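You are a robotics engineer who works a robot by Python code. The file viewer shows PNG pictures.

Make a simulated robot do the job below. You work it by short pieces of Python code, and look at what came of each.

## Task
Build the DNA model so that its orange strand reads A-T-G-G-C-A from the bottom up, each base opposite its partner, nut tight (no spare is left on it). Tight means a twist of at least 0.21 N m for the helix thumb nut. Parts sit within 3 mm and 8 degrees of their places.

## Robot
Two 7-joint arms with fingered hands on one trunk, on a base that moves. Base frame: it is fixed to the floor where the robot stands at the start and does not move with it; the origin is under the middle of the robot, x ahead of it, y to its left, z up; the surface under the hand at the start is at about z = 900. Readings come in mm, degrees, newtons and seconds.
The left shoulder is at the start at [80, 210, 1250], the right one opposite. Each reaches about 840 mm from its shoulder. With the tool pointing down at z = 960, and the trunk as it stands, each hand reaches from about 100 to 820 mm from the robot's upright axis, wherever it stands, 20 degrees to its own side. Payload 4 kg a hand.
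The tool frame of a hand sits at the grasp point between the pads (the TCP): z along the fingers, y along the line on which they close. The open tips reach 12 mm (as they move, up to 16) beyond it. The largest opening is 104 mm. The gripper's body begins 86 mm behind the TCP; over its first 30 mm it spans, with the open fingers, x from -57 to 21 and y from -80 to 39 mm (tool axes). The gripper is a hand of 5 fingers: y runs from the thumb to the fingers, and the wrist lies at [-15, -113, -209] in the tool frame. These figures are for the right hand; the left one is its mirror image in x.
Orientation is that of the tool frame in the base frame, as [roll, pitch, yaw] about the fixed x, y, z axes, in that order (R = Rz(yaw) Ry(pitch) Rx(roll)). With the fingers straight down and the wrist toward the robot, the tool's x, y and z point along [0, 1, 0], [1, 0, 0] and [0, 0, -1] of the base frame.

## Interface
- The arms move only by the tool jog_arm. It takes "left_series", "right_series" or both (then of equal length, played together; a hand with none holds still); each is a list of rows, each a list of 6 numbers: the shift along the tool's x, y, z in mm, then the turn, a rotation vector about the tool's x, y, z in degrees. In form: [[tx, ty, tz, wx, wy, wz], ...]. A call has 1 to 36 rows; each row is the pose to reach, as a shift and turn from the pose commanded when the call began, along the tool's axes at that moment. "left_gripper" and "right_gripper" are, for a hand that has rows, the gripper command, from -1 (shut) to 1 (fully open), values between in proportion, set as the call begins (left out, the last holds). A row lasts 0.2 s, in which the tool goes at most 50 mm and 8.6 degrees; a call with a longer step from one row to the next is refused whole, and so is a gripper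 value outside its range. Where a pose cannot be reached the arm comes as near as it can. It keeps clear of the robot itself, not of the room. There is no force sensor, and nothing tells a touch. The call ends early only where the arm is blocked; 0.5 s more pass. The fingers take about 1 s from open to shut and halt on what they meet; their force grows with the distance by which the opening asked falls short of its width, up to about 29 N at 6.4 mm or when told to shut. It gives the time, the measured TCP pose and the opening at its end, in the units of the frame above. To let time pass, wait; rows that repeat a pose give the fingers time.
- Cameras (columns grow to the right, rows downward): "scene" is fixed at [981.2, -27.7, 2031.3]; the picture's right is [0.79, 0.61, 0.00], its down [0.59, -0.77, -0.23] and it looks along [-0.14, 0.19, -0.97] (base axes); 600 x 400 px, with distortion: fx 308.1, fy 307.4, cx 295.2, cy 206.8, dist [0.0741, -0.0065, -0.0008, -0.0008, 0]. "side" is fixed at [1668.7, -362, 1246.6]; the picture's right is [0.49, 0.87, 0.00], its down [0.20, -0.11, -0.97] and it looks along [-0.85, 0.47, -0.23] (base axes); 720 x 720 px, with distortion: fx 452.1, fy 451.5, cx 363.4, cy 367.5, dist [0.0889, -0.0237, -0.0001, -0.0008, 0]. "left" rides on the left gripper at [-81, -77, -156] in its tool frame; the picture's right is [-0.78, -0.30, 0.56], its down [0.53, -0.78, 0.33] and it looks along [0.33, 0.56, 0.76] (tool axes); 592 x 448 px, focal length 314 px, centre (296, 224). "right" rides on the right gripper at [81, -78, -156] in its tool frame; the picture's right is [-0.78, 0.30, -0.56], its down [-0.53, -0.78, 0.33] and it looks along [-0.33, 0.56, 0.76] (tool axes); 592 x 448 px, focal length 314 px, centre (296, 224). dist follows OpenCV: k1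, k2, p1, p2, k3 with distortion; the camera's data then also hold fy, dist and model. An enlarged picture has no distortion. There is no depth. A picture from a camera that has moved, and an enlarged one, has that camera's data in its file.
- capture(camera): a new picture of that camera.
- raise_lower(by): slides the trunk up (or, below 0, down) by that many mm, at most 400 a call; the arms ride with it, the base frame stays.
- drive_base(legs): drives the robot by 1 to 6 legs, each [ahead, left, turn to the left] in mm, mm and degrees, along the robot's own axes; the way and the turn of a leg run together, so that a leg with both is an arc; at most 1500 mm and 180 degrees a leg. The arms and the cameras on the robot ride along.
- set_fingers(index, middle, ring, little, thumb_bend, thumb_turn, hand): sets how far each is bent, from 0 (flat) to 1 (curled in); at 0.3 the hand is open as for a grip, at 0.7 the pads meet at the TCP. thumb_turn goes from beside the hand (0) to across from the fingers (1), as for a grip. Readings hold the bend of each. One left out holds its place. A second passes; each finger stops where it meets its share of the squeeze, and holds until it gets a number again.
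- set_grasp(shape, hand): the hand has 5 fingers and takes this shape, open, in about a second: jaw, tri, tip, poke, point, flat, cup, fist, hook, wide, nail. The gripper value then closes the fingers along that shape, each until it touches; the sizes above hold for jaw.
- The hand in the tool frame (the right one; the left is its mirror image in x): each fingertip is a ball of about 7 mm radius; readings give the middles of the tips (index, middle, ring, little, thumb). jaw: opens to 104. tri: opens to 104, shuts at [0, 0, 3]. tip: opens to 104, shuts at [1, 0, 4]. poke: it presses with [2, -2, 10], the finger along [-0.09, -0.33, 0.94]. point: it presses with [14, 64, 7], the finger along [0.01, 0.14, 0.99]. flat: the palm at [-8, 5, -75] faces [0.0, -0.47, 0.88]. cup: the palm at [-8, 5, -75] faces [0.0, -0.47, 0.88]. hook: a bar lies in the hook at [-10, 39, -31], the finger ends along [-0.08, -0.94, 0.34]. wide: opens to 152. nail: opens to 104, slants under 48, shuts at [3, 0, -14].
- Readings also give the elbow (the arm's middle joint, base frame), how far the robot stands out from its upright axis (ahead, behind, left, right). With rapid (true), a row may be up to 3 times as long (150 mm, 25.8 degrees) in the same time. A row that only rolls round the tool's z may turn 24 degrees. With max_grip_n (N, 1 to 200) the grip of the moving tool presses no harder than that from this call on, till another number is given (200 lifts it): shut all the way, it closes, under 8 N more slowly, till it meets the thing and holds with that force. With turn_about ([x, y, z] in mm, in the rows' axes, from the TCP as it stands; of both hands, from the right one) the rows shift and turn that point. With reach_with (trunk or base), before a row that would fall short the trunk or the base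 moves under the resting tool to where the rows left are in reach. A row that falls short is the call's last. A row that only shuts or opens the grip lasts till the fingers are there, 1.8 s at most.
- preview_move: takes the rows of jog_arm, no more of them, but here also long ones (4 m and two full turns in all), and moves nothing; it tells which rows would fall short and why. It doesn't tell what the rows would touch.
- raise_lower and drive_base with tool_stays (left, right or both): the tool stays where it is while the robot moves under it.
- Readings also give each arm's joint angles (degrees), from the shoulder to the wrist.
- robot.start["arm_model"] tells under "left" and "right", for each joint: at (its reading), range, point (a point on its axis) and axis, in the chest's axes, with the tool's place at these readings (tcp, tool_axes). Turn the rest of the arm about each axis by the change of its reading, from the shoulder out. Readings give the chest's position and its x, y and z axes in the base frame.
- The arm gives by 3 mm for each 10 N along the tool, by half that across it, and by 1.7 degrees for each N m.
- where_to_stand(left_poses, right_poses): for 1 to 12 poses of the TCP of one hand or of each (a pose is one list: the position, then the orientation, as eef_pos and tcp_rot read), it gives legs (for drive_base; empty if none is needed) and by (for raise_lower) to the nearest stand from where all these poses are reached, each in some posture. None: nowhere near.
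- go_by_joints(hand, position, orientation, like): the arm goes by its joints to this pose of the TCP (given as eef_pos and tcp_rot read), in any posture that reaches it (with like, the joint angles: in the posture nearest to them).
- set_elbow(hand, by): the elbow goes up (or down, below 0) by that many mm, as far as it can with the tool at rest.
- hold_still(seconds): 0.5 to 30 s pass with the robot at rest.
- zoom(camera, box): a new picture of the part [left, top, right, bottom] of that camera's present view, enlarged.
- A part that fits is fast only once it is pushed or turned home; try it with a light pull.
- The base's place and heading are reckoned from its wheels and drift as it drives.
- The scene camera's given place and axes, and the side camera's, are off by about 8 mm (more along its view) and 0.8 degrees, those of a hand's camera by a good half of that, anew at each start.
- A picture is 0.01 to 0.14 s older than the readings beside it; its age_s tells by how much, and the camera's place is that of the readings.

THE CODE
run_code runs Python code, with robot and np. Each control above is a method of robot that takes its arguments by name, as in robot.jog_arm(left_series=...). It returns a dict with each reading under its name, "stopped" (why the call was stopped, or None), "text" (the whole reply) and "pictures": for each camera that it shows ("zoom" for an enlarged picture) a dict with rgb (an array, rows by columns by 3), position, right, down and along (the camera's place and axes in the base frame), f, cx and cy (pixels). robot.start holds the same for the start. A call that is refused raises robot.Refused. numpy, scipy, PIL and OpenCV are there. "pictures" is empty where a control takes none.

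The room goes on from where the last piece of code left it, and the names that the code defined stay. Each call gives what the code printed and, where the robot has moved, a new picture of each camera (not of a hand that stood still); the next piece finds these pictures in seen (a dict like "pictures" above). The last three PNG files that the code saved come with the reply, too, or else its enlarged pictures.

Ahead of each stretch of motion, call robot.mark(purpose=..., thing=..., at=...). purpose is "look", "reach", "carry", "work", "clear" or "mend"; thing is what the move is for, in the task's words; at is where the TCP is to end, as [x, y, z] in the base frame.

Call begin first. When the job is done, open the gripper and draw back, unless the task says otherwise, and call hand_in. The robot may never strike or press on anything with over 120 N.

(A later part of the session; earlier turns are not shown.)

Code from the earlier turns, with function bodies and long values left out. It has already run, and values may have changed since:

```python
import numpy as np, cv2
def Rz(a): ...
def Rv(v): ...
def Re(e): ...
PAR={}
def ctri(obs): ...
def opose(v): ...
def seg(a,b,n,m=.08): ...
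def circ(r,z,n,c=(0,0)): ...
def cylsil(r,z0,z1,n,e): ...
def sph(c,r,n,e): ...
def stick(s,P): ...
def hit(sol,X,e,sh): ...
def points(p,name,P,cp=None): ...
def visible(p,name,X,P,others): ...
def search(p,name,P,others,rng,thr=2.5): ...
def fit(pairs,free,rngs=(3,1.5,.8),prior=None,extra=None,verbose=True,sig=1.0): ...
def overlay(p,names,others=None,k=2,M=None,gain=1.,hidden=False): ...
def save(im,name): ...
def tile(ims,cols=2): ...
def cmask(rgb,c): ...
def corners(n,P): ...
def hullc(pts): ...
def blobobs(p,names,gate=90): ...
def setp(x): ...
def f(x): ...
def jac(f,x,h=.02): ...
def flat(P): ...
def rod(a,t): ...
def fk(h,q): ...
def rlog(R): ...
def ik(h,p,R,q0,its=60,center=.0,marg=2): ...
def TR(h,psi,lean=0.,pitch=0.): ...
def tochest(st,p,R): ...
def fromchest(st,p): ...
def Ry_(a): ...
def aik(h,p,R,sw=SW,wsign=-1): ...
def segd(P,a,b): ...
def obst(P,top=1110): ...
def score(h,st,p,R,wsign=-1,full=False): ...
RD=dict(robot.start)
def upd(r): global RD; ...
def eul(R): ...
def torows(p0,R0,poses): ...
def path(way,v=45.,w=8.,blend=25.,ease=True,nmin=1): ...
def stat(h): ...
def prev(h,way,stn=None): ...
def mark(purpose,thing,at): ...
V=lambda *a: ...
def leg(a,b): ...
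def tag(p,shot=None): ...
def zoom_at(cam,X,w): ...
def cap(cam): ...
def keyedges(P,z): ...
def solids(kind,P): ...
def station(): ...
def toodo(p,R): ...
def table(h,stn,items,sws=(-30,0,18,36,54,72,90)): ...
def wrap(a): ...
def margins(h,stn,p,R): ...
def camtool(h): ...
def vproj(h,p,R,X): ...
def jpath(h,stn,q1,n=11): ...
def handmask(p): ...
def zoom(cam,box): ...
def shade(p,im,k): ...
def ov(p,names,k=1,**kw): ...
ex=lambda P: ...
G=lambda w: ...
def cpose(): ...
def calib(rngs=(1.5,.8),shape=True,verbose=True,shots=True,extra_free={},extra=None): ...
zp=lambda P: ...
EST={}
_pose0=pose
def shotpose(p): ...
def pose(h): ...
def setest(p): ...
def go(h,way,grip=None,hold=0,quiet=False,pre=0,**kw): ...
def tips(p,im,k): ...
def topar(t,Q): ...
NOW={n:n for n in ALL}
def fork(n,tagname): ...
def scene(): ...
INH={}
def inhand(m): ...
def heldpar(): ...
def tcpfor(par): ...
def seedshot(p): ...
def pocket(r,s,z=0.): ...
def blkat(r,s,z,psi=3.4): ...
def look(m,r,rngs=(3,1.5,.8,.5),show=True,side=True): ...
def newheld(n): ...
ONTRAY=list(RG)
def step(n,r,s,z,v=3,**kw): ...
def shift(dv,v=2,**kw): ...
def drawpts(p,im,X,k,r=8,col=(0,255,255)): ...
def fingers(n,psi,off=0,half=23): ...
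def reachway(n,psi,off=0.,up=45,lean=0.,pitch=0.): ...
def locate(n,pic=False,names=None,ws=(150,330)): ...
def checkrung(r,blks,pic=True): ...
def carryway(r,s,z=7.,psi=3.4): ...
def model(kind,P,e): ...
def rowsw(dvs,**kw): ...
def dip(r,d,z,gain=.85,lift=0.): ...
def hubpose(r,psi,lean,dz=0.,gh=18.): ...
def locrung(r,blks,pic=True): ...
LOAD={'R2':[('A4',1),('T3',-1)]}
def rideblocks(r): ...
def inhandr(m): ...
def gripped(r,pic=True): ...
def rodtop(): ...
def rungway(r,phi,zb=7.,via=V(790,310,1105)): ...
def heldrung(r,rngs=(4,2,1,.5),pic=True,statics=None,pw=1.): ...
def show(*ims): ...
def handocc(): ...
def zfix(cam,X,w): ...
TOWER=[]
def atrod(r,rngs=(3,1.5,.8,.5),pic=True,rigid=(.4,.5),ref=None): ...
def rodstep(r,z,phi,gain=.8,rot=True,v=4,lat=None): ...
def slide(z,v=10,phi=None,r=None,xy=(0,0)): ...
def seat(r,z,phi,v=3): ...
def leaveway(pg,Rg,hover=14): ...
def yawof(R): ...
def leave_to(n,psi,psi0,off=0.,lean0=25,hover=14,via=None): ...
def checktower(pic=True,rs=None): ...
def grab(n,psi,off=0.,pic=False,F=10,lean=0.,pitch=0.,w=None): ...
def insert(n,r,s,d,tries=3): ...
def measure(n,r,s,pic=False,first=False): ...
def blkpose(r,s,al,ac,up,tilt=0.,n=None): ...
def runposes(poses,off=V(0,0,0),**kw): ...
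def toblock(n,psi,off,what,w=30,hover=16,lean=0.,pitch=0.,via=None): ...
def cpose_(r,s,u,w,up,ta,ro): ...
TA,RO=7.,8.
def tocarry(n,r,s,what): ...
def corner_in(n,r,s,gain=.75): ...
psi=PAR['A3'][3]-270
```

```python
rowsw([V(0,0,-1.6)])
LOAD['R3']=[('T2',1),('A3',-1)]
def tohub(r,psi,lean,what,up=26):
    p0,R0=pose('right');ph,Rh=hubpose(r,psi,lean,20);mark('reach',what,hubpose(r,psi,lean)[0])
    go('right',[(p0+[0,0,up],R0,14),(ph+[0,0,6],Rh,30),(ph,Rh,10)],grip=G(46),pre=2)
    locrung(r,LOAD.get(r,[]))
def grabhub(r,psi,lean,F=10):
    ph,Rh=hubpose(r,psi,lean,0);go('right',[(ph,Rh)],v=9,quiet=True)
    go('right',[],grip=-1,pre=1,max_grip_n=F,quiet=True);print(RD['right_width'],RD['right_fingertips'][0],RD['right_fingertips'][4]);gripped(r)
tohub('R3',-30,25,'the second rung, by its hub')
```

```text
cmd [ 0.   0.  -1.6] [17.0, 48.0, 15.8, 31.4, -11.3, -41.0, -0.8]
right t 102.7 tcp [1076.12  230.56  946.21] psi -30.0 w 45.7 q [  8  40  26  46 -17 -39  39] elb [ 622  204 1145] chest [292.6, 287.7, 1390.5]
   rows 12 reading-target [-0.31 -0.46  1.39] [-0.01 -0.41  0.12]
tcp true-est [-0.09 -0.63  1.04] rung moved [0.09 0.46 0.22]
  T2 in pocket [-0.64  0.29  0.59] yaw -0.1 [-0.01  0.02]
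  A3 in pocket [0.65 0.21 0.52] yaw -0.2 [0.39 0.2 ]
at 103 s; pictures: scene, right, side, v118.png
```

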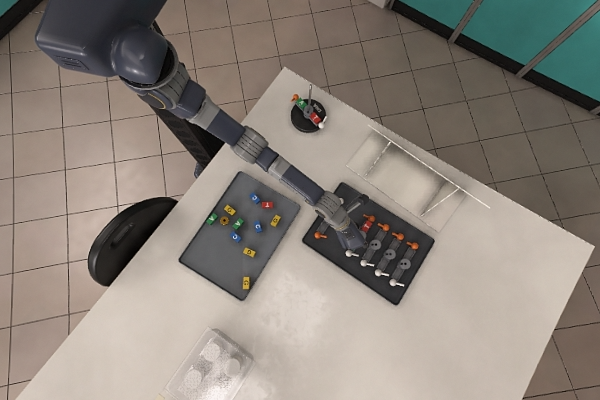

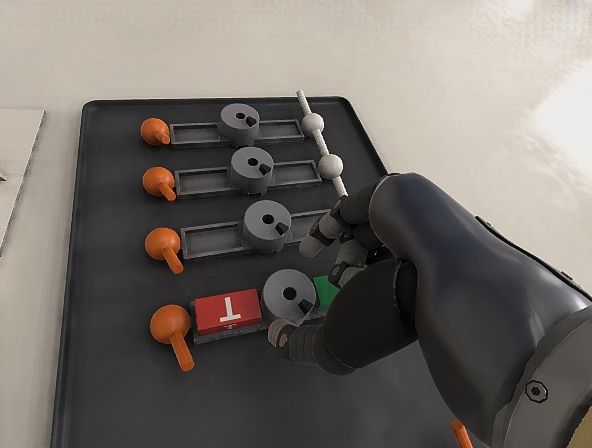

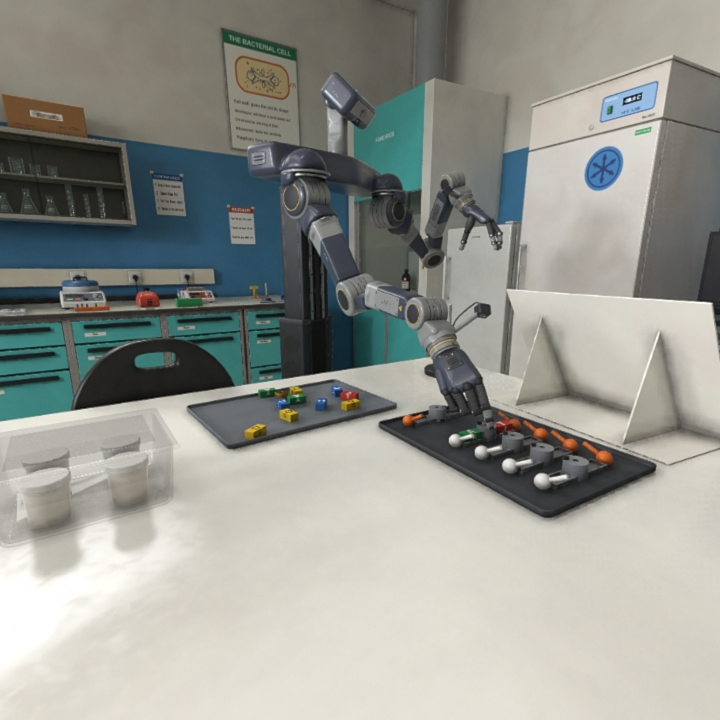

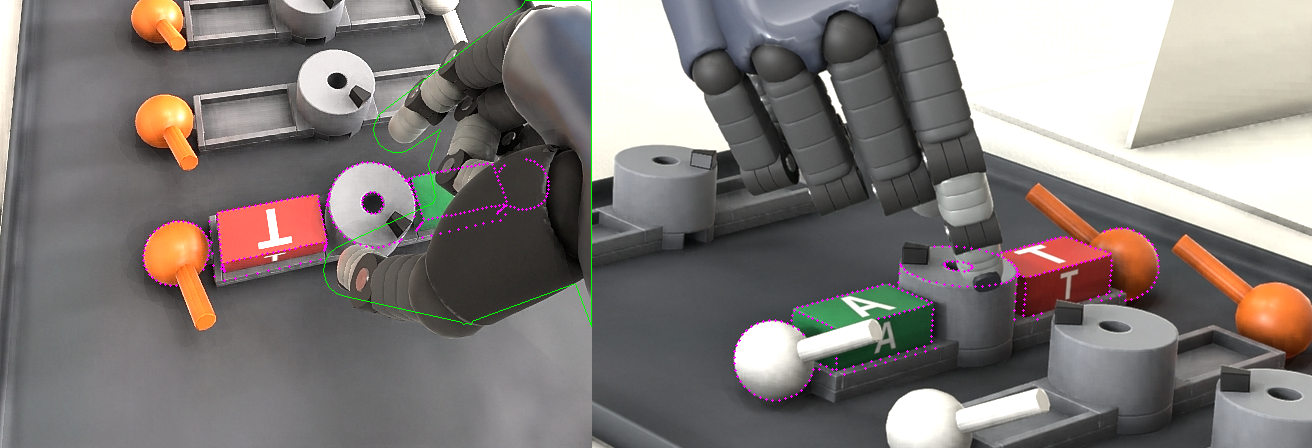

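```python
def pocket(r,s,z=0.):
    t,Q=opose(PAR[NOW[r]]);return t+Q@V(s*41.03,0,4+z)
grabhub('R3',-30,25)
def torod(r,phi,level,what,zb=8.,w=7.5):
    way=rungway(r,phi,zb);low=tcpfor(np.array([*(PAR[NOW['ST']][:3]+[0,0,31+26*(level-1)]),phi,0,0]))
    t=prev('right',[x[:2] for x in way]+[low]).split('\n')[0]
    if not t.startswith('every'): print(t);return None
    mark('carry',what,low[0]);ONTRAY.remove(r);go('right',way,w=w)
    return atrod(r,rngs=(4,2.5,1.5,.8,.5))[0]
PHI=PAR[NOW['R2']][3]%360+36.5;print(PHI)
d=torod('R3',PHI,2,'the second rung (T-A) onto the rod')
```

```text
28.6 [-0.3, 19.9, 4.0] [-0.3, -23.7, 2.4]
tcp true-est [ 0.44  0.18 -0.77] rung moved [-0.97  0.15  0.08  0.21  0.03 -0.33] [0.12, 0.08, 0.08, 0.07, 0.07, 0.33]
in hand: hub axis passes tool point [-0.36 -1.29  2.4 ] axis [ 0.42 -0.01 -0.91]
203.96598835056062
right t 110.0 tcp [ 637.87  503.49 1136.56] psi 81.3 w 28.2 q [ -19   30    4   98   39 -105  -11] elb [ 548  233 1123] chest [291.1, 289.1, 1390.0]
   rows 21 reading-target [-0.03  1.56  0.94] [-0.13  0.02 -0.29]
stand [-0.19  0.12] tcp true-est [-2.3   0.23  1.34] [-0.23  0.07 -0.21] | bore off rod [-2.11  0.35] bottom 217.04 (tip 208.0) yaw 204.45 tilt [-0.21 -0.68] sd [0.17, 0.17, 0.08, 0.11, 0.25, 0.13]
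in hand: hub axis passes tool point [-0.44 -1.1   2.67] axis [ 0.43 -0.01 -0.9 ]
at 110 s; pictures: scene, right, side, v124.png, v130.png
```

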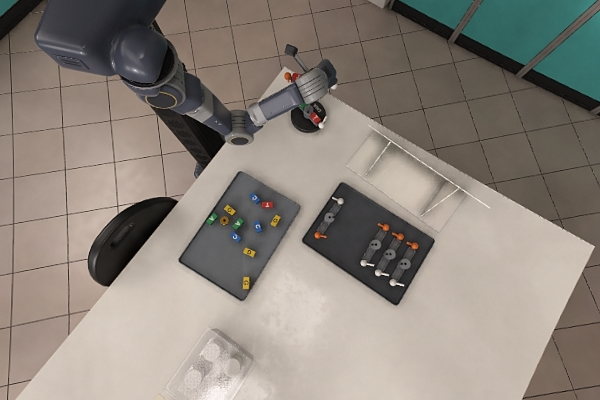

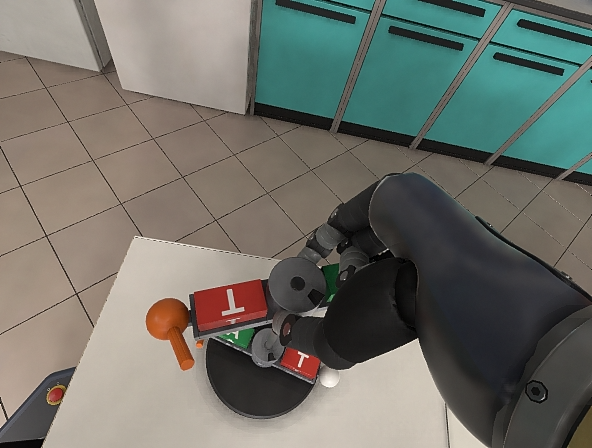

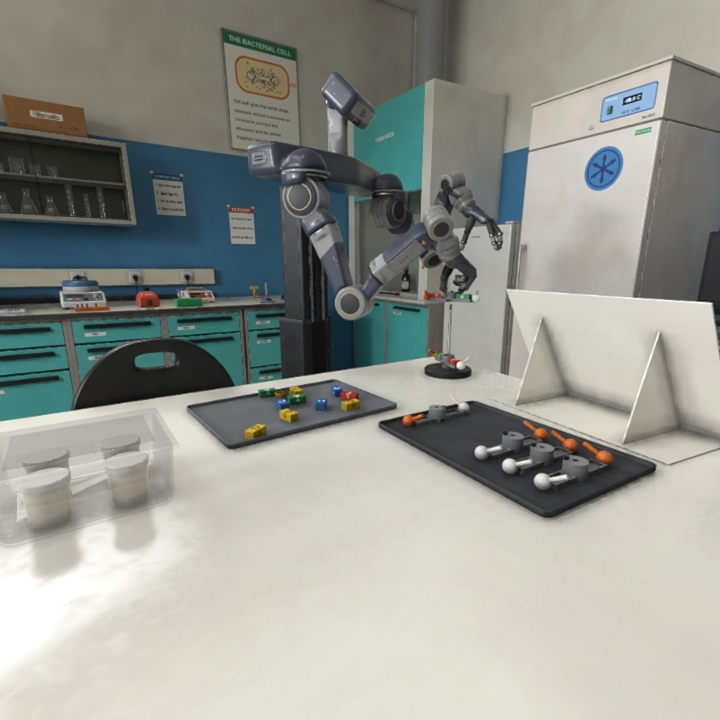

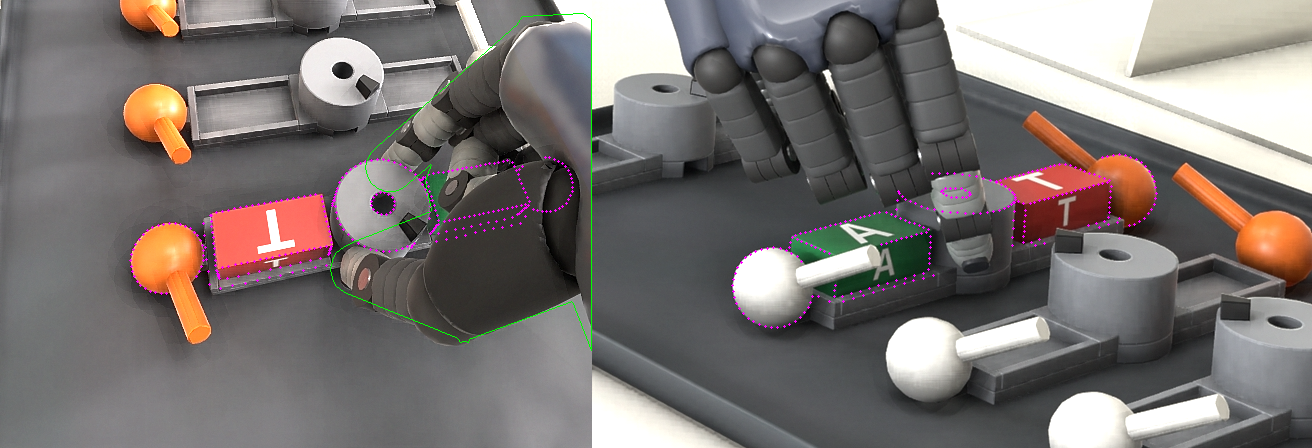

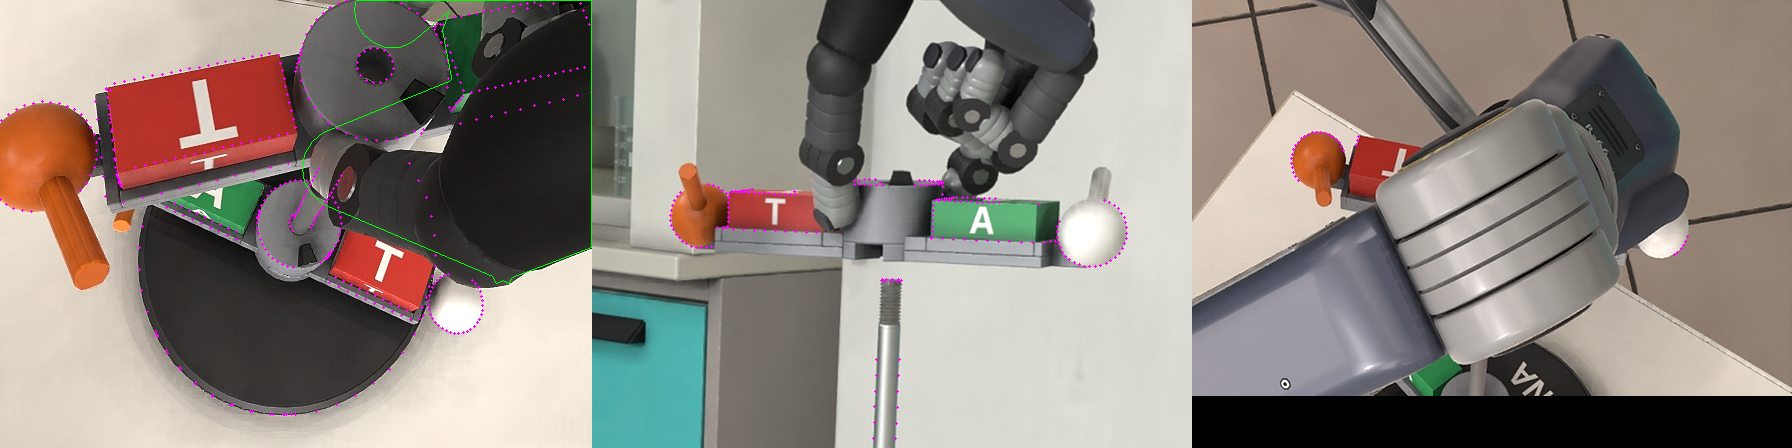

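```python
def thread(r,phi):
    rodstep(r,210.3,phi,gain=.8);d,_=atrod(r,pic=False)
    for i in range(2):
        if np.hypot(*d[:2])<.75: break
        l=V(-d[0]*.7,-d[1]*.7,0);rowsw([l+[0,0,max(0,209.3-d[2])]]);d,_=atrod(r,pic=False)
    else:
        if np.hypot(*d[:2])>=.75: return None
    l=V(-d[0]*.5,-d[1]*.5,0);rowsw([l+[0,0,-z] for z in (1,3.5,7,11,16)]);z0=d[2]
    d,_=atrod(r,rigid=(1.5,2));print('went down',z0-d[2]);return d
d=thread('R3',PHI)
```

```text
cmd [ 1.94 -0.36 -6.74] [ 0.21  0.68 -0.49] [-18.5, 28.8, 4.0, 98.1, 39.7, -104.0, -12.4] 28.2
stand [-0.15  0.09] tcp true-est [ 0.12 -0.57 -0.59] [ 0.23 -0.17 -0.1 ] | bore off rod [-0.22 -0.42] bottom 209.57 (tip 208.0) yaw 203.96 tilt [ 0.18 -0.2 ] sd [0.14, 0.15, 0.07, 0.1, 0.24, 0.13]
in hand: hub axis passes tool point [-0.5  -1.08  2.78] axis [ 0.43 -0.01 -0.9 ]
cmd [  0.11   0.21 -16.  ] [-18.5, 27.1, 3.9, 96.9, 39.4, -101.6, -14.2]
stand [-0.19  0.12] tcp true-est [0.05 1.16 0.33] [ 0.02 -0.02 -0.  ] | bore off rod [-0.07  1.02] bottom 193.80 (tip 208.0) yaw 203.97 tilt [ 0.35 -0.18] sd [0.14, 0.16, 0.08, 0.1, 0.29, 0.15]
in hand: hub axis passes tool point [-0.55 -1.06  2.88] axis [ 0.43 -0.01 -0.9 ]
went down 15.776639324742064
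at 112 s; pictures: scene, right, side, v141.png
```

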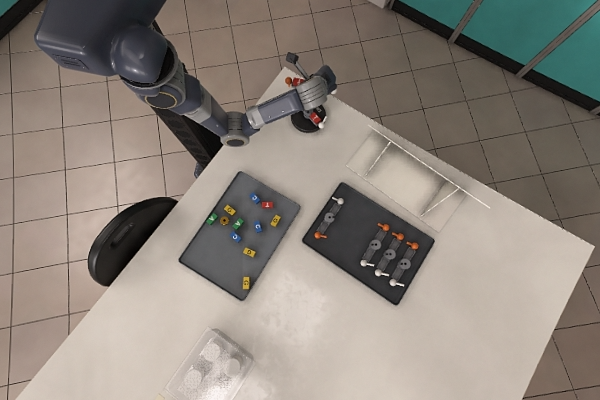

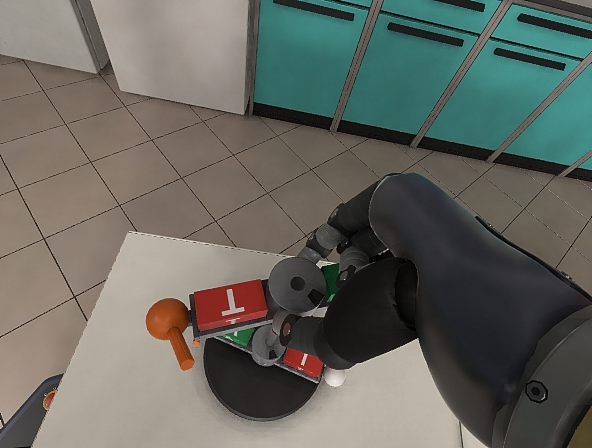

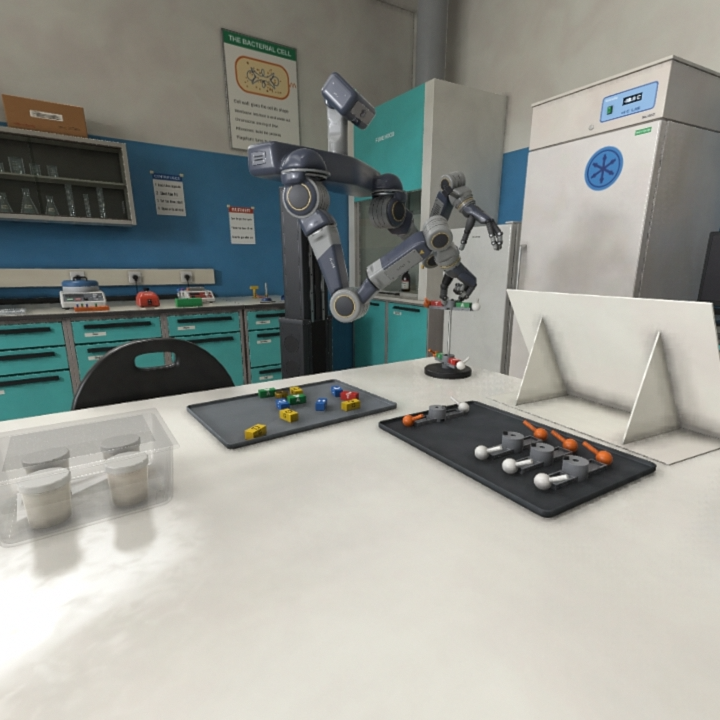

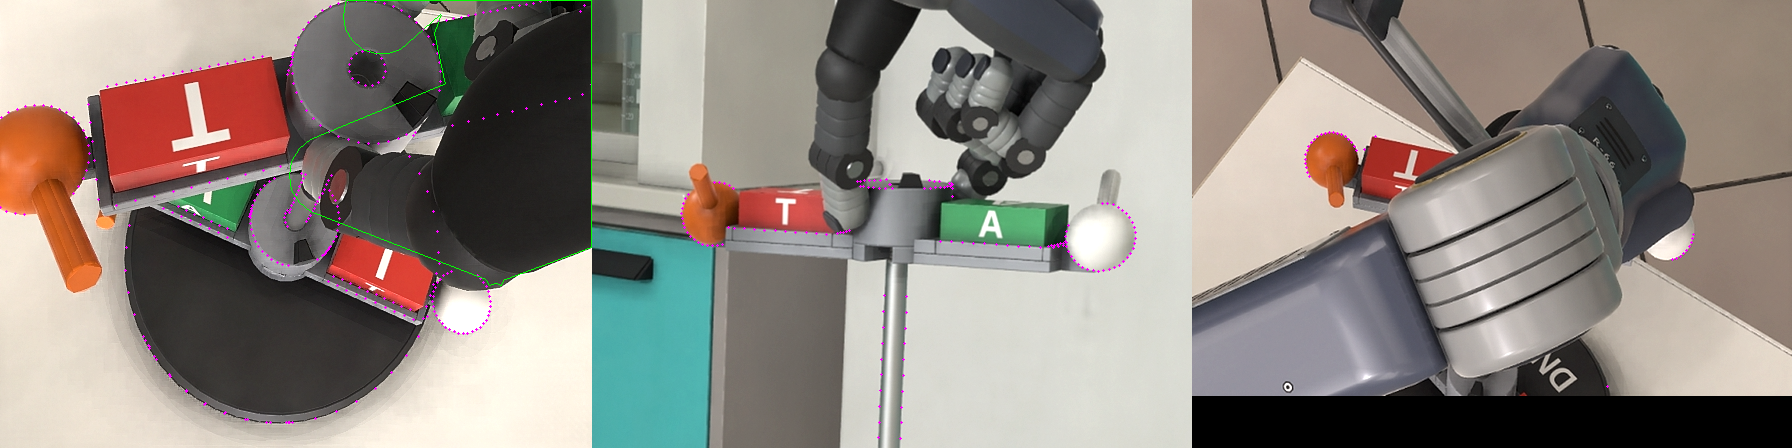

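```python
def lower(r,d,zseat,phi,drift=V(0,-.006,0)):
    p0,R0=pose('right');dz=zseat+8.5-d[2];l=V(-d[0]*.75,-d[1]*.75,0)
    if dz<-2:
        way=[(p0+l+[0,0,max(-10,dz*.4)],R0),(p0+l+drift*abs(dz)+[0,0,dz],R0)];go('right',way,v=12,quiet=True);print(RD['right_joint angles'],RD['right_elbow'])
        d,_=atrod(r,rigid=(1.5,2),pic=False)
    if abs(d[2]-zseat-8.5)>4 or np.hypot(*d[:2])>2 or abs((PAR[NOW[r]][3]-phi+180)%360-180)>6: print('check');return d
    cur=PAR[NOW[r]][3];seat(r,zseat-1.2,cur+((phi-cur+180)%360-180)*.7);d,_=atrod(r,rigid=(1.5,2));return d
d=lower('R3',d,57.,PHI)
```

```text
[-17.9, 16.2, 3.6, 83.8, 39.8, -83.2, -29.5] [499.7, 181.3, 1098.2]
stand [0.02 0.01] tcp true-est [ 0.97 -0.46 -0.32] [0.21 0.14 0.1 ] | bore off rod [ 0.17 -0.23] bottom 64.67 (tip 208.0) yaw 204.12 tilt [-0.88  0.51] sd [0.09, 0.14, 0.08, 0.1, 0.33, 0.17]
in hand: hub axis passes tool point [-0.1  -0.04  3.66] axis [ 0.43  0.02 -0.9 ]
cmd [-0.08  0.11 -8.87] [-17.8, 15.9, 3.6, 82.8, 39.9, -82.1, -30.4] 26.1
stand [-0.01 -0.02] tcp true-est [ 0.65 -0.31  1.56] [ 0.18 -0.04 -0.22] | bore off rod [ 0.41 -0.18] bottom 57.82 (tip 208.0) yaw 205.30 tilt [-0.14 -0.12] sd [0.09, 0.13, 0.07, 0.12, 0.29, 0.16]
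in hand: hub axis passes tool point [ 0.56 -0.13  3.47] axis [ 0.44  0.   -0.9 ]
at 116 s; pictures: scene, right, side, v152.png
```

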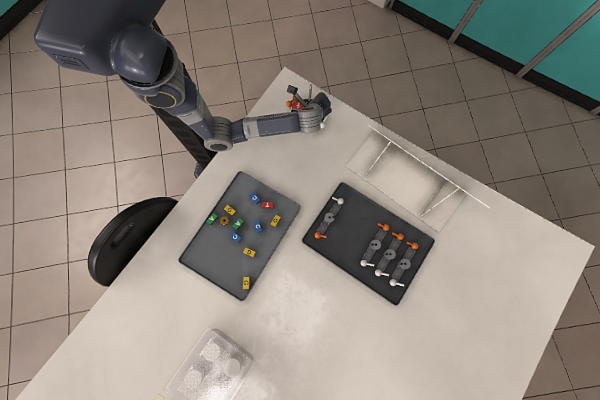

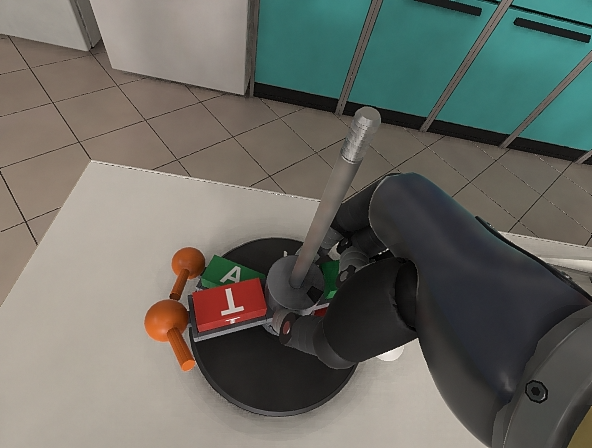

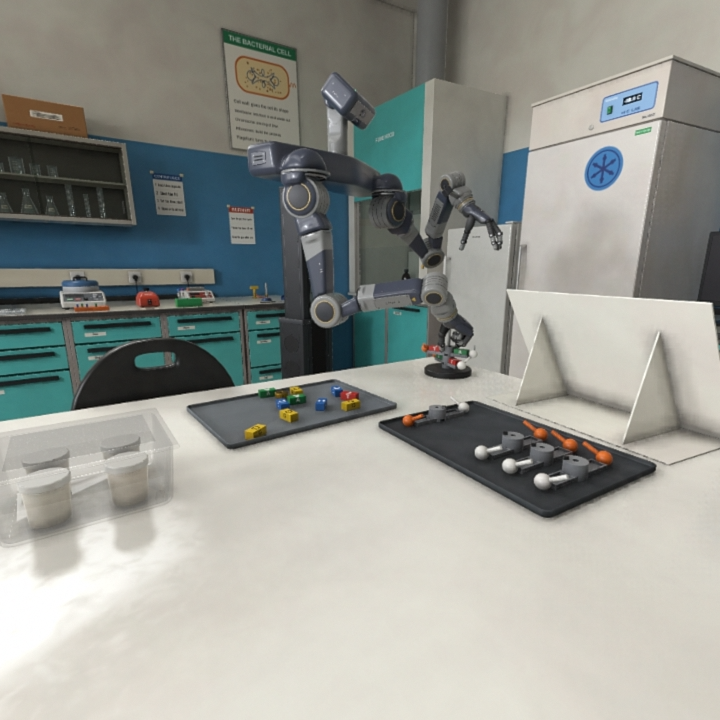

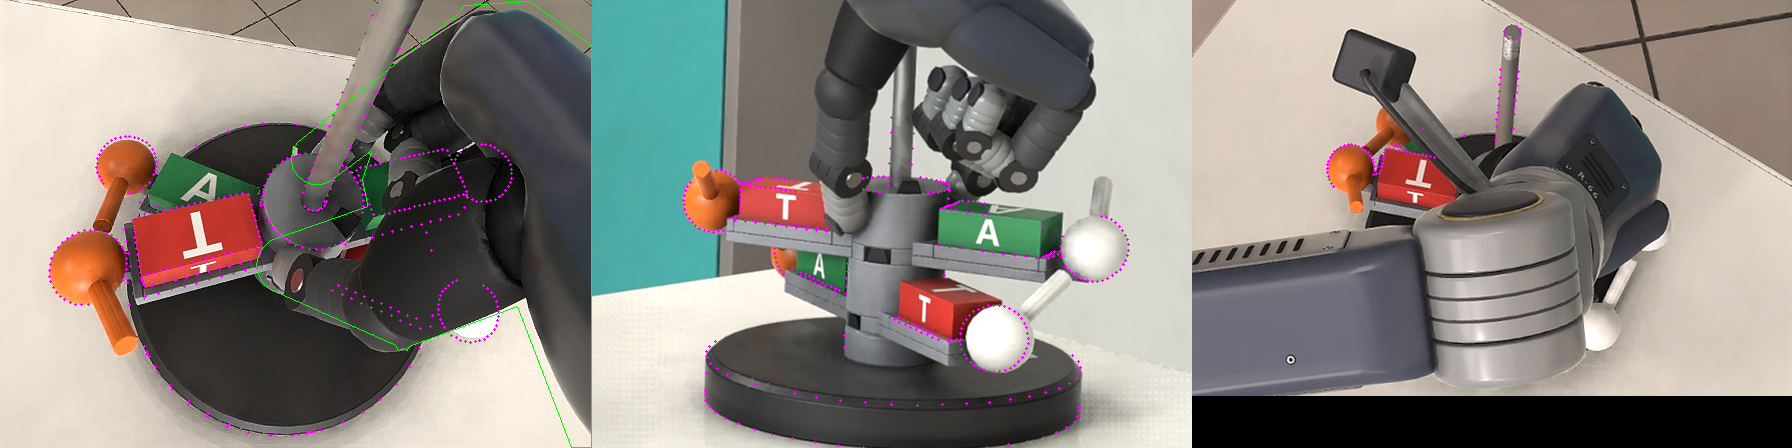

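```python
def prevs(way,stn=None):
    p0,R0=pose('right')
    if stn is not None:
        now=station();w=[]
        for x in way:
            p,R=tochest(stn,x[0],x[1]);w.append((fromchest(now,p),Rz(now[2])@R))
        way=w
    return robot.preview_move(right_series=torows(p0,R0,[w[:2] for w in way]))['text'].split('\n')[0]
def cyc(r,blks,psi0,dl,lean,zlow):
    W=[];L=[]
    def add(n,p,R): W.append((np.array(p,float),R));L.append(n)
    for (n,psi),s in zip(blks,(1,-1)):
        c=PAR[n][:2];add(n+'up',[*c,975],TR('right',psi));add(n,[*c,921],TR('right',psi));add(n+'up',[*c,975],TR('right',psi))
        k=PAR[r][:3]+Rz(PAR[r][3])@V(41*s,0,0);add('pk up',[*k[:2],975],TR('right',3.4,7));add('pk',[*k[:2],925],TR('right',3.4));add('pk up',[*k[:2],970],TR('right',3.4))
    add('hub',[*PAR[r][:2],926],TR('right',psi0,lean));add('lift',[*PAR[r][:2],980],TR('right',psi0,lean));add('via',[790,310,1125],TR('right',psi0+dl*.5,lean));add('top',[637,502,1150],TR('right',psi0+dl,lean));add('low',[637,502,zlow+21],TR('right',psi0+dl,lean))
    return W,L
for s_ in ((291,286,27.2,1290),(291,286,45,1320),(291,286,45,1350),(305,295,60,1340),(312,300,75,1340)):
    W,L=cyc('R4',[('G3',-76),('C3',-92)],-30,147.6,25,984);W=[(V(760,250,1030),TR('right',0,10))]+W;print(s_,prevs(W,s_))
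print(list(enumerate(['via']+L,1)))
for s_ in ((305,295,60,1280),(312,300,75,1300)):
    W,L=cyc('R5',[('C1',-101),('G2',9)],-35,219.6,20,1037);W=[(V(760,250,1030),TR('right',0,10))]+W;print(s_,prevs(W,s_))
```

```text
(291, 286, 27.2, 1290) every row is in reach
(291, 286, 45, 1320) right hand would fall short: row 8, 9, 10, 11, 12, 13 (row 8: joint 4 at its end (1 is at the shoulder); short by 316.0 mm and 160.0 degrees; another posture of the arm reaches the last pose; with reach_with the robot looks for a place from which the rows are in reach)
(291, 286, 45, 1350) right hand would fall short: row 8, 9, 10, 11, 12, 13 (row 8: joint 4 at its end (1 is at the shoulder); short by 344.0 mm and 175.0 degrees; another posture of the arm reaches the last pose; with reach_with the robot looks for a place from which the rows are in reach)
(305, 295, 60, 1340) right hand would fall short: row 2, 3, 4, 5, 8, 9, 10, 11, 12, 13, 14, 15, 16 (row 2: joint 2, 6 at its end (1 is at the shoulder); short by 181.0 mm and 162.0 degrees; another posture of the arm reaches the last pose; with reach_with the robot looks for a place from which the rows are in reach)
(312, 300, 75, 1340) right hand would fall short: row 1, 2, 3, 4, 5, 8, 9, 10, 11, 12, 13, 14, 15, 16 (row 1: the arm would meet the robot's body; short by 186.0 mm and 40.0 degrees; another posture of the arm reaches the last pose; with reach_with the robot looks for a place from which the rows are in reach)
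[(1, 'via'), (2, 'G3up'), (3, 'G3'), (4, 'G3up'), (5, 'pk up'), (6, 'pk'), (7, 'pk up'), (8, 'C3up'), (9, 'C3'), (10, 'C3up'), (11, 'pk up'), (12, 'pk'), (13, 'pk up'), (14, 'hub'), (15, 'lift'), (16, 'via'), (17, 'top'), (18, 'low')]
(305, 295, 60, 1280) right hand would fall short: row 1, 2, 3, 4, 5, 6, 7, 11, 13, 17, 18 (row 1: the arm would meet the robot's body; short by 182.0 mm and 40.0 degrees; another posture of the arm reaches the last pose; with reach_with the robot looks for a place from which the rows are in reach)
(312, 300, 75, 1300) right hand would fall short: row 1, 2, 3, 4, 5, 11, 12, 13, 17, 18 (row 1: the arm would meet the robot's body; short by 272.0 mm and 59.0 degrees; another posture of the arm reaches the last pose; with reach_with the robot looks for a place from which the rows are in reach)
at 116 s; pictures: scene, side
```

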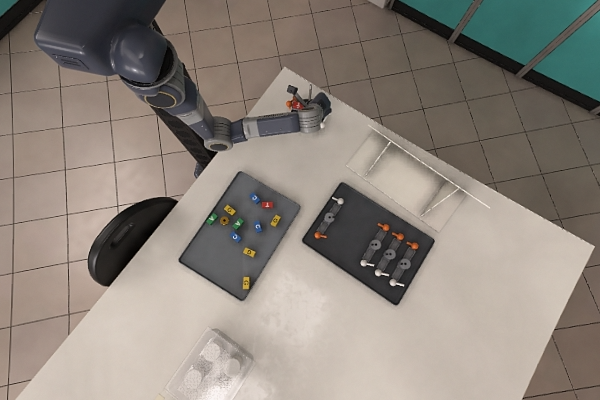

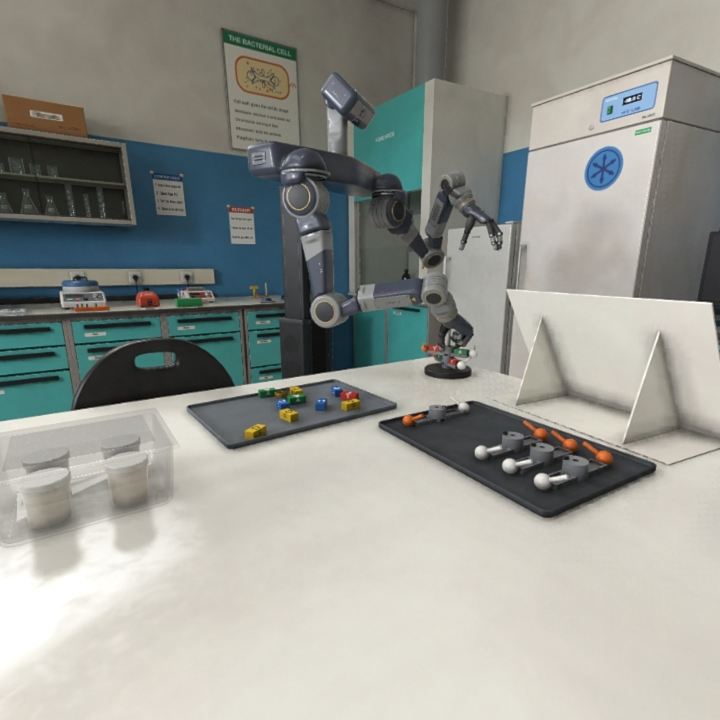

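```python
psi=PAR['G3'][3]-90
way=leave_to('G3',psi,81,hover=118,via=V(760,270,1045));way=way[:3]+[way[4][:2]];way[1]=(V(*way[1][0][:2],1035),*way[1][1:])
print([w[0] for w in way]);t=prevs(way);print(t)
if t.startswith('every'):
    mark('clear','the second rung',way[1][0]);mark('reach','base G for the orange pocket of the third rung',way[-1][0]-[0,0,118])
    TOWER.append('R3')
    go('right',way,grip=G(46),pre=2)
    e=pose('right');z0=RD['chest position'][2];upd(robot.raise_lower(by=-98));EST.update(p=e[0]+[0,0,RD['chest position'][2]-z0],R=e[1],t=RD['t']);stat('right');print(_pose0('right')[0])
    ps=locate('G3',True)
    checktower(rs=['R2','R3'])
```

```text
[array([ 647.25,  500.61, 1006.97]), array([ 708.38,  490.22, 1035.  ]), array([ 760.,  270., 1045.]), array([ 795.45,  -59.49, 1038.8 ])]
every row is in reach
right t 123.4 tcp [ 799.73  -57.67 1040.8 ] psi -75.7 w 47.0 q [ 15  16  33 104 -38 -91  44] elb [ 516  161 1100] chest [290.4, 287.8, 1390.3]
   rows 28 reading-target [4.28 1.82 2.  ] [-0.27 -0.17  0.34]
right t 125.2 tcp [799.73 -57.67 942.6 ] psi -75.7 w 47.0 q [ 15  16  33 104 -38 -91  44] elb [518 161 999] chest [291.7, 285.8, 1292.1]
[799.53 -57.17 942.5 ]
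tcp true-est [-0.68  0.39 -0.43] [ 0.07 -0.   -0.13] shot [ 0.87  0.41 -0.08  0.05  0.1  -0.  ] sd [0.36, 0.4, 0.35] med 0.064
stand [-0.09  0.1 ]
R2 off [-0.37  0.38 30.84] yaw 168.9 [-0.63  0.14] [('A4', array([ 0.4, -0.5, -0. ])), ('T3', array([ 0.8, -0.3,  0.4]))]
R3 off [-0.19  0.18 57.67] yaw 205.5 [-0.98 -0.51] [('T2', array([-0.2,  0.4,  0.7])), ('A3', array([ 0.5, -0. ,  0.4]))]
at 125 s; pictures: scene, right, left, side, v153.png, v160.png
```

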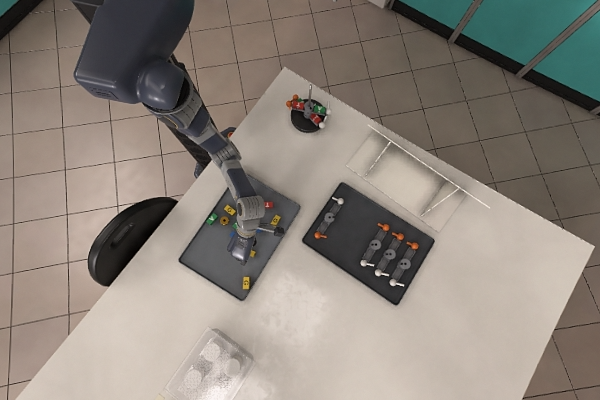

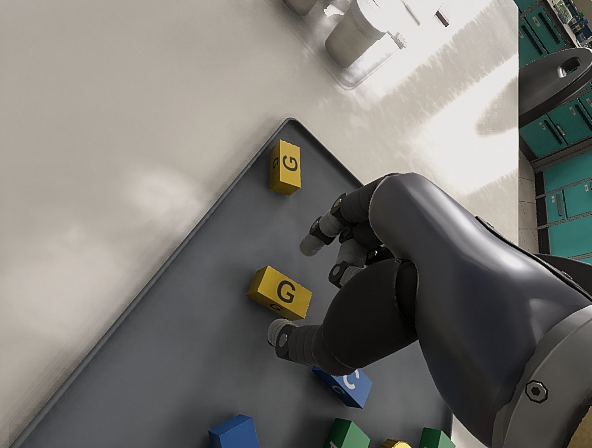

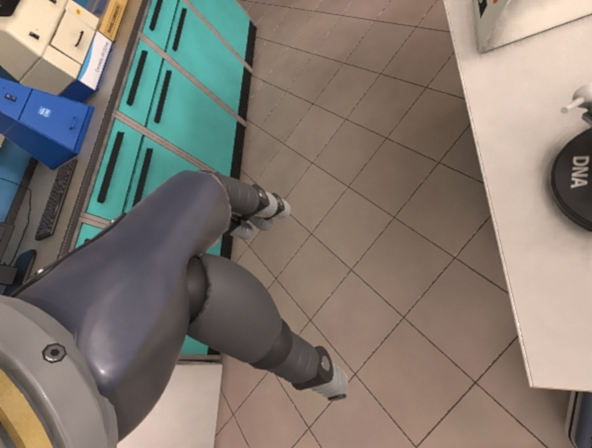

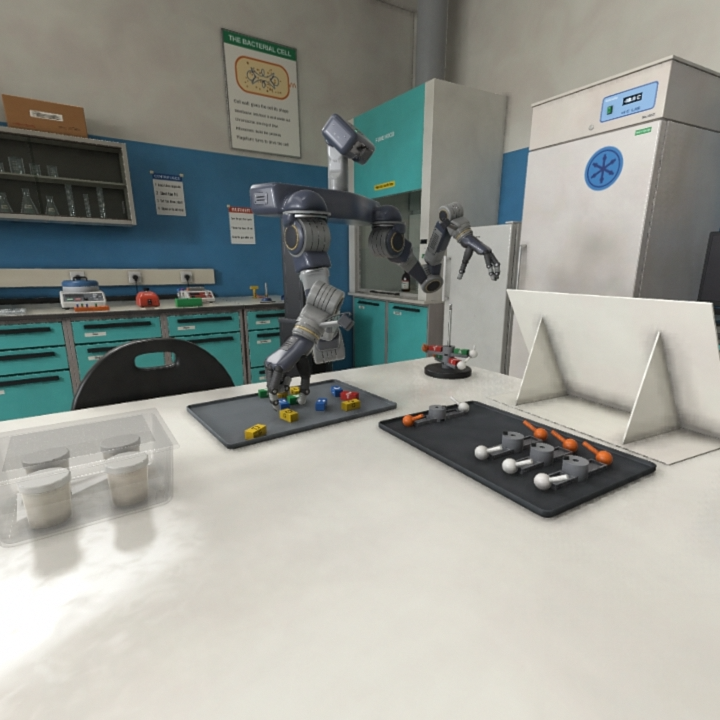

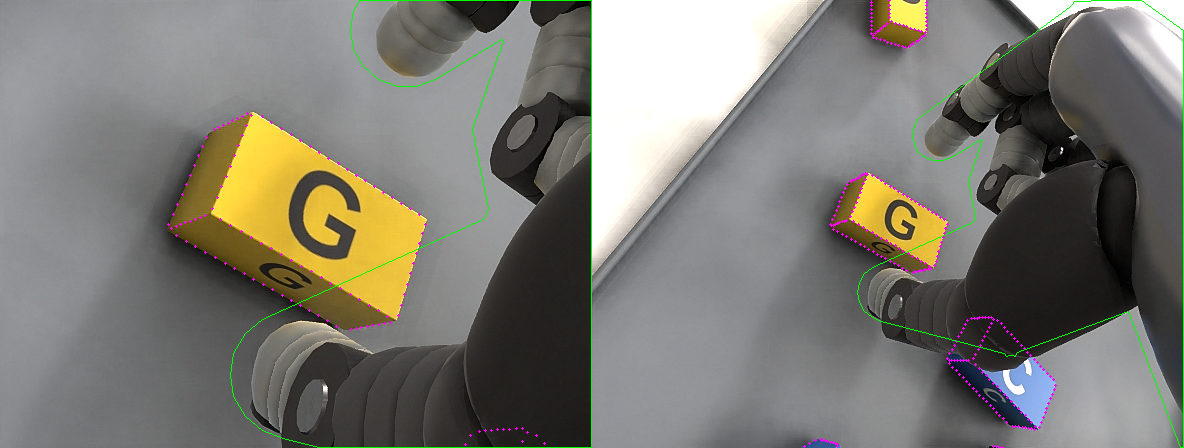

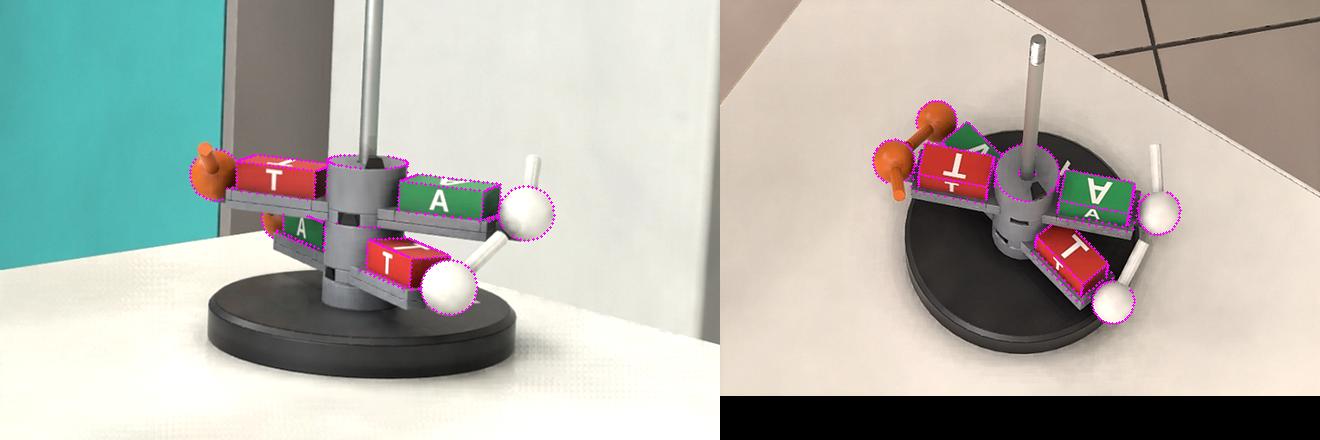

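```python
def tocarry(n,r,s,what,psi=3.4,via=None):
    p0,R0=pose('right');ref=TR('right',psi);yaw=uaxis(r,psi);best=None
    outer=(pocket(r,s)-PAR[NOW[r]][:3])@Rz(yaw)[:,0]>0
    for a in (0,180):
        Q=Rz(yaw)@Rv([-RO,-TA,0])@Rz(a);R=Q@INH['Q'].T;t=pocket(r,s)+Rz(yaw)@V(.8 if outer else -.2,-.5,12.3);sc_=R[:,1]@ref[:,1]
        if best is None or sc_>best[0]: best=(sc_,t-R@INH['t'],R)
    _,pt,Rt=best;way=[(p0+[0,0,50],R0,25)]+([via] if via else [])+[(pt+[0,0,42],Rt),(pt,Rt,18)];fin=blkat(r,s,0,psi)
    t=prevs(way+[fin])
    if not t.startswith('every'): print(t);return None
    mark('carry',what,fin[0]);go('right',way)
    return measure(n,r,s,True,first=True)[0]
def uaxis(r,psi=None):
    y=PAR[NOW[r]][3];psi=yawof(pose('right')[1]) if psi is None else psi
    return y if np.cos(np.radians(y-psi-90))>0 else y+180
def cpose_(r,s,u,w,up,ta,ro):
    Z=Rz(uaxis(r));Q0=opose(heldpar())[1];a=0 if Q0[:,0]@Z[:,0]>0 else 180
    Q=Z@Rv([-ro,-ta,0])@Rz(a);t=pocket(r,s)+Z@V(u,w,up);R=Q@INH['Q'].T;return t-R@INH['t'],R
def corner_in(n,r,s,gain=.8):
    m=NOW[n];Z=Rz(uaxis(r));d=(PAR[m][:3]-pocket(r,s))@Z;e=(d[:2]-[1.1,-.9])*(1-gain)
    P=[cpose_(r,s,u+e[0],w+e[1],up,ta,ro) for u,w,up,ta,ro in ((1.1,-.9,min(d[2],9.8),TA,RO),(1.1,-.9,6.5,TA,RO),(-.9,.85,6.2,TA,RO),(-1.,.9,4.6,TA*.6,RO*.55),(-1.1,.8,3.,TA*.25,RO*.15),(-1.1,.6,1.6,0,0),(-.8,.4,.2,0,0))]
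    runposes(P);return measure(n,r,s,True)[0]
def sane(d): return d is not None and np.hypot(*d[:2])<5 and 8.7<d[2]<17
if grab('G3',psi,w=32):
    d=tocarry('G3','R4',1,'base G into the orange pocket of the third rung')
    if sane(d): d=corner_in('G3','R4',1)
```

```text
width 14.5 [0.9, 14.4, 3.9] [0.2, -14.5, 3.4]
base moved [-0.13 -0.72  0.25  0.16  1.44  0.78] tcp [ 0.35 -0.38 -1.33]
in hand [-0.55  0.21 13.61] axes [-1.58 -0.45 -0.05]
right t 132.6 tcp [1132.93  277.21  934.7 ] psi 2.6 w 14.9 q [ 12  55  14  34  -7 -42   4] elb [ 685  200 1103] chest [293.8, 288.6, 1294.2]
   rows 17 reading-target [-2.34  1.48 -1.3 ] [-0.24  0.21 -0.05]
in hand [-0.06  0.11 13.34] axes [-0.28  0.    0.03]
tcp true-est [-3.32  0.86 -2.26] rung moved [ 0.02  0.07 -0.04] | along,across,up,top corner [ 2.23  2.99 10.34 14.5 ] yaw -0.20 tilt [ 7.94 -8.71] n 126 med 0.044
[[-17.71  -6.98   9.34]
 [-17.43  12.69   6.18]
 [ 21.89  -6.71  14.5 ]
 [ 22.16  12.97  11.35]]
cmd [ 3.98 -0.86 -9.84] [-7.96  8.7   0.2 ] [14.3, 70.8, 9.5, 7.9, -16.1, -41.6, 11.3]
in hand [ 0.08  0.12 13.41] axes [-0.46  0.05  0.32]
tcp true-est [2.12 0.03 0.5 ] rung moved [ 0.59 -0.66 -0.42] | along,across,up,top corner [ 0.18 -0.09  0.63  0.67] yaw 0.38 tilt [0.02 0.19] n 86 med 0.017
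at 135 s; pictures: scene, right, side, v164.png, v167.png
```

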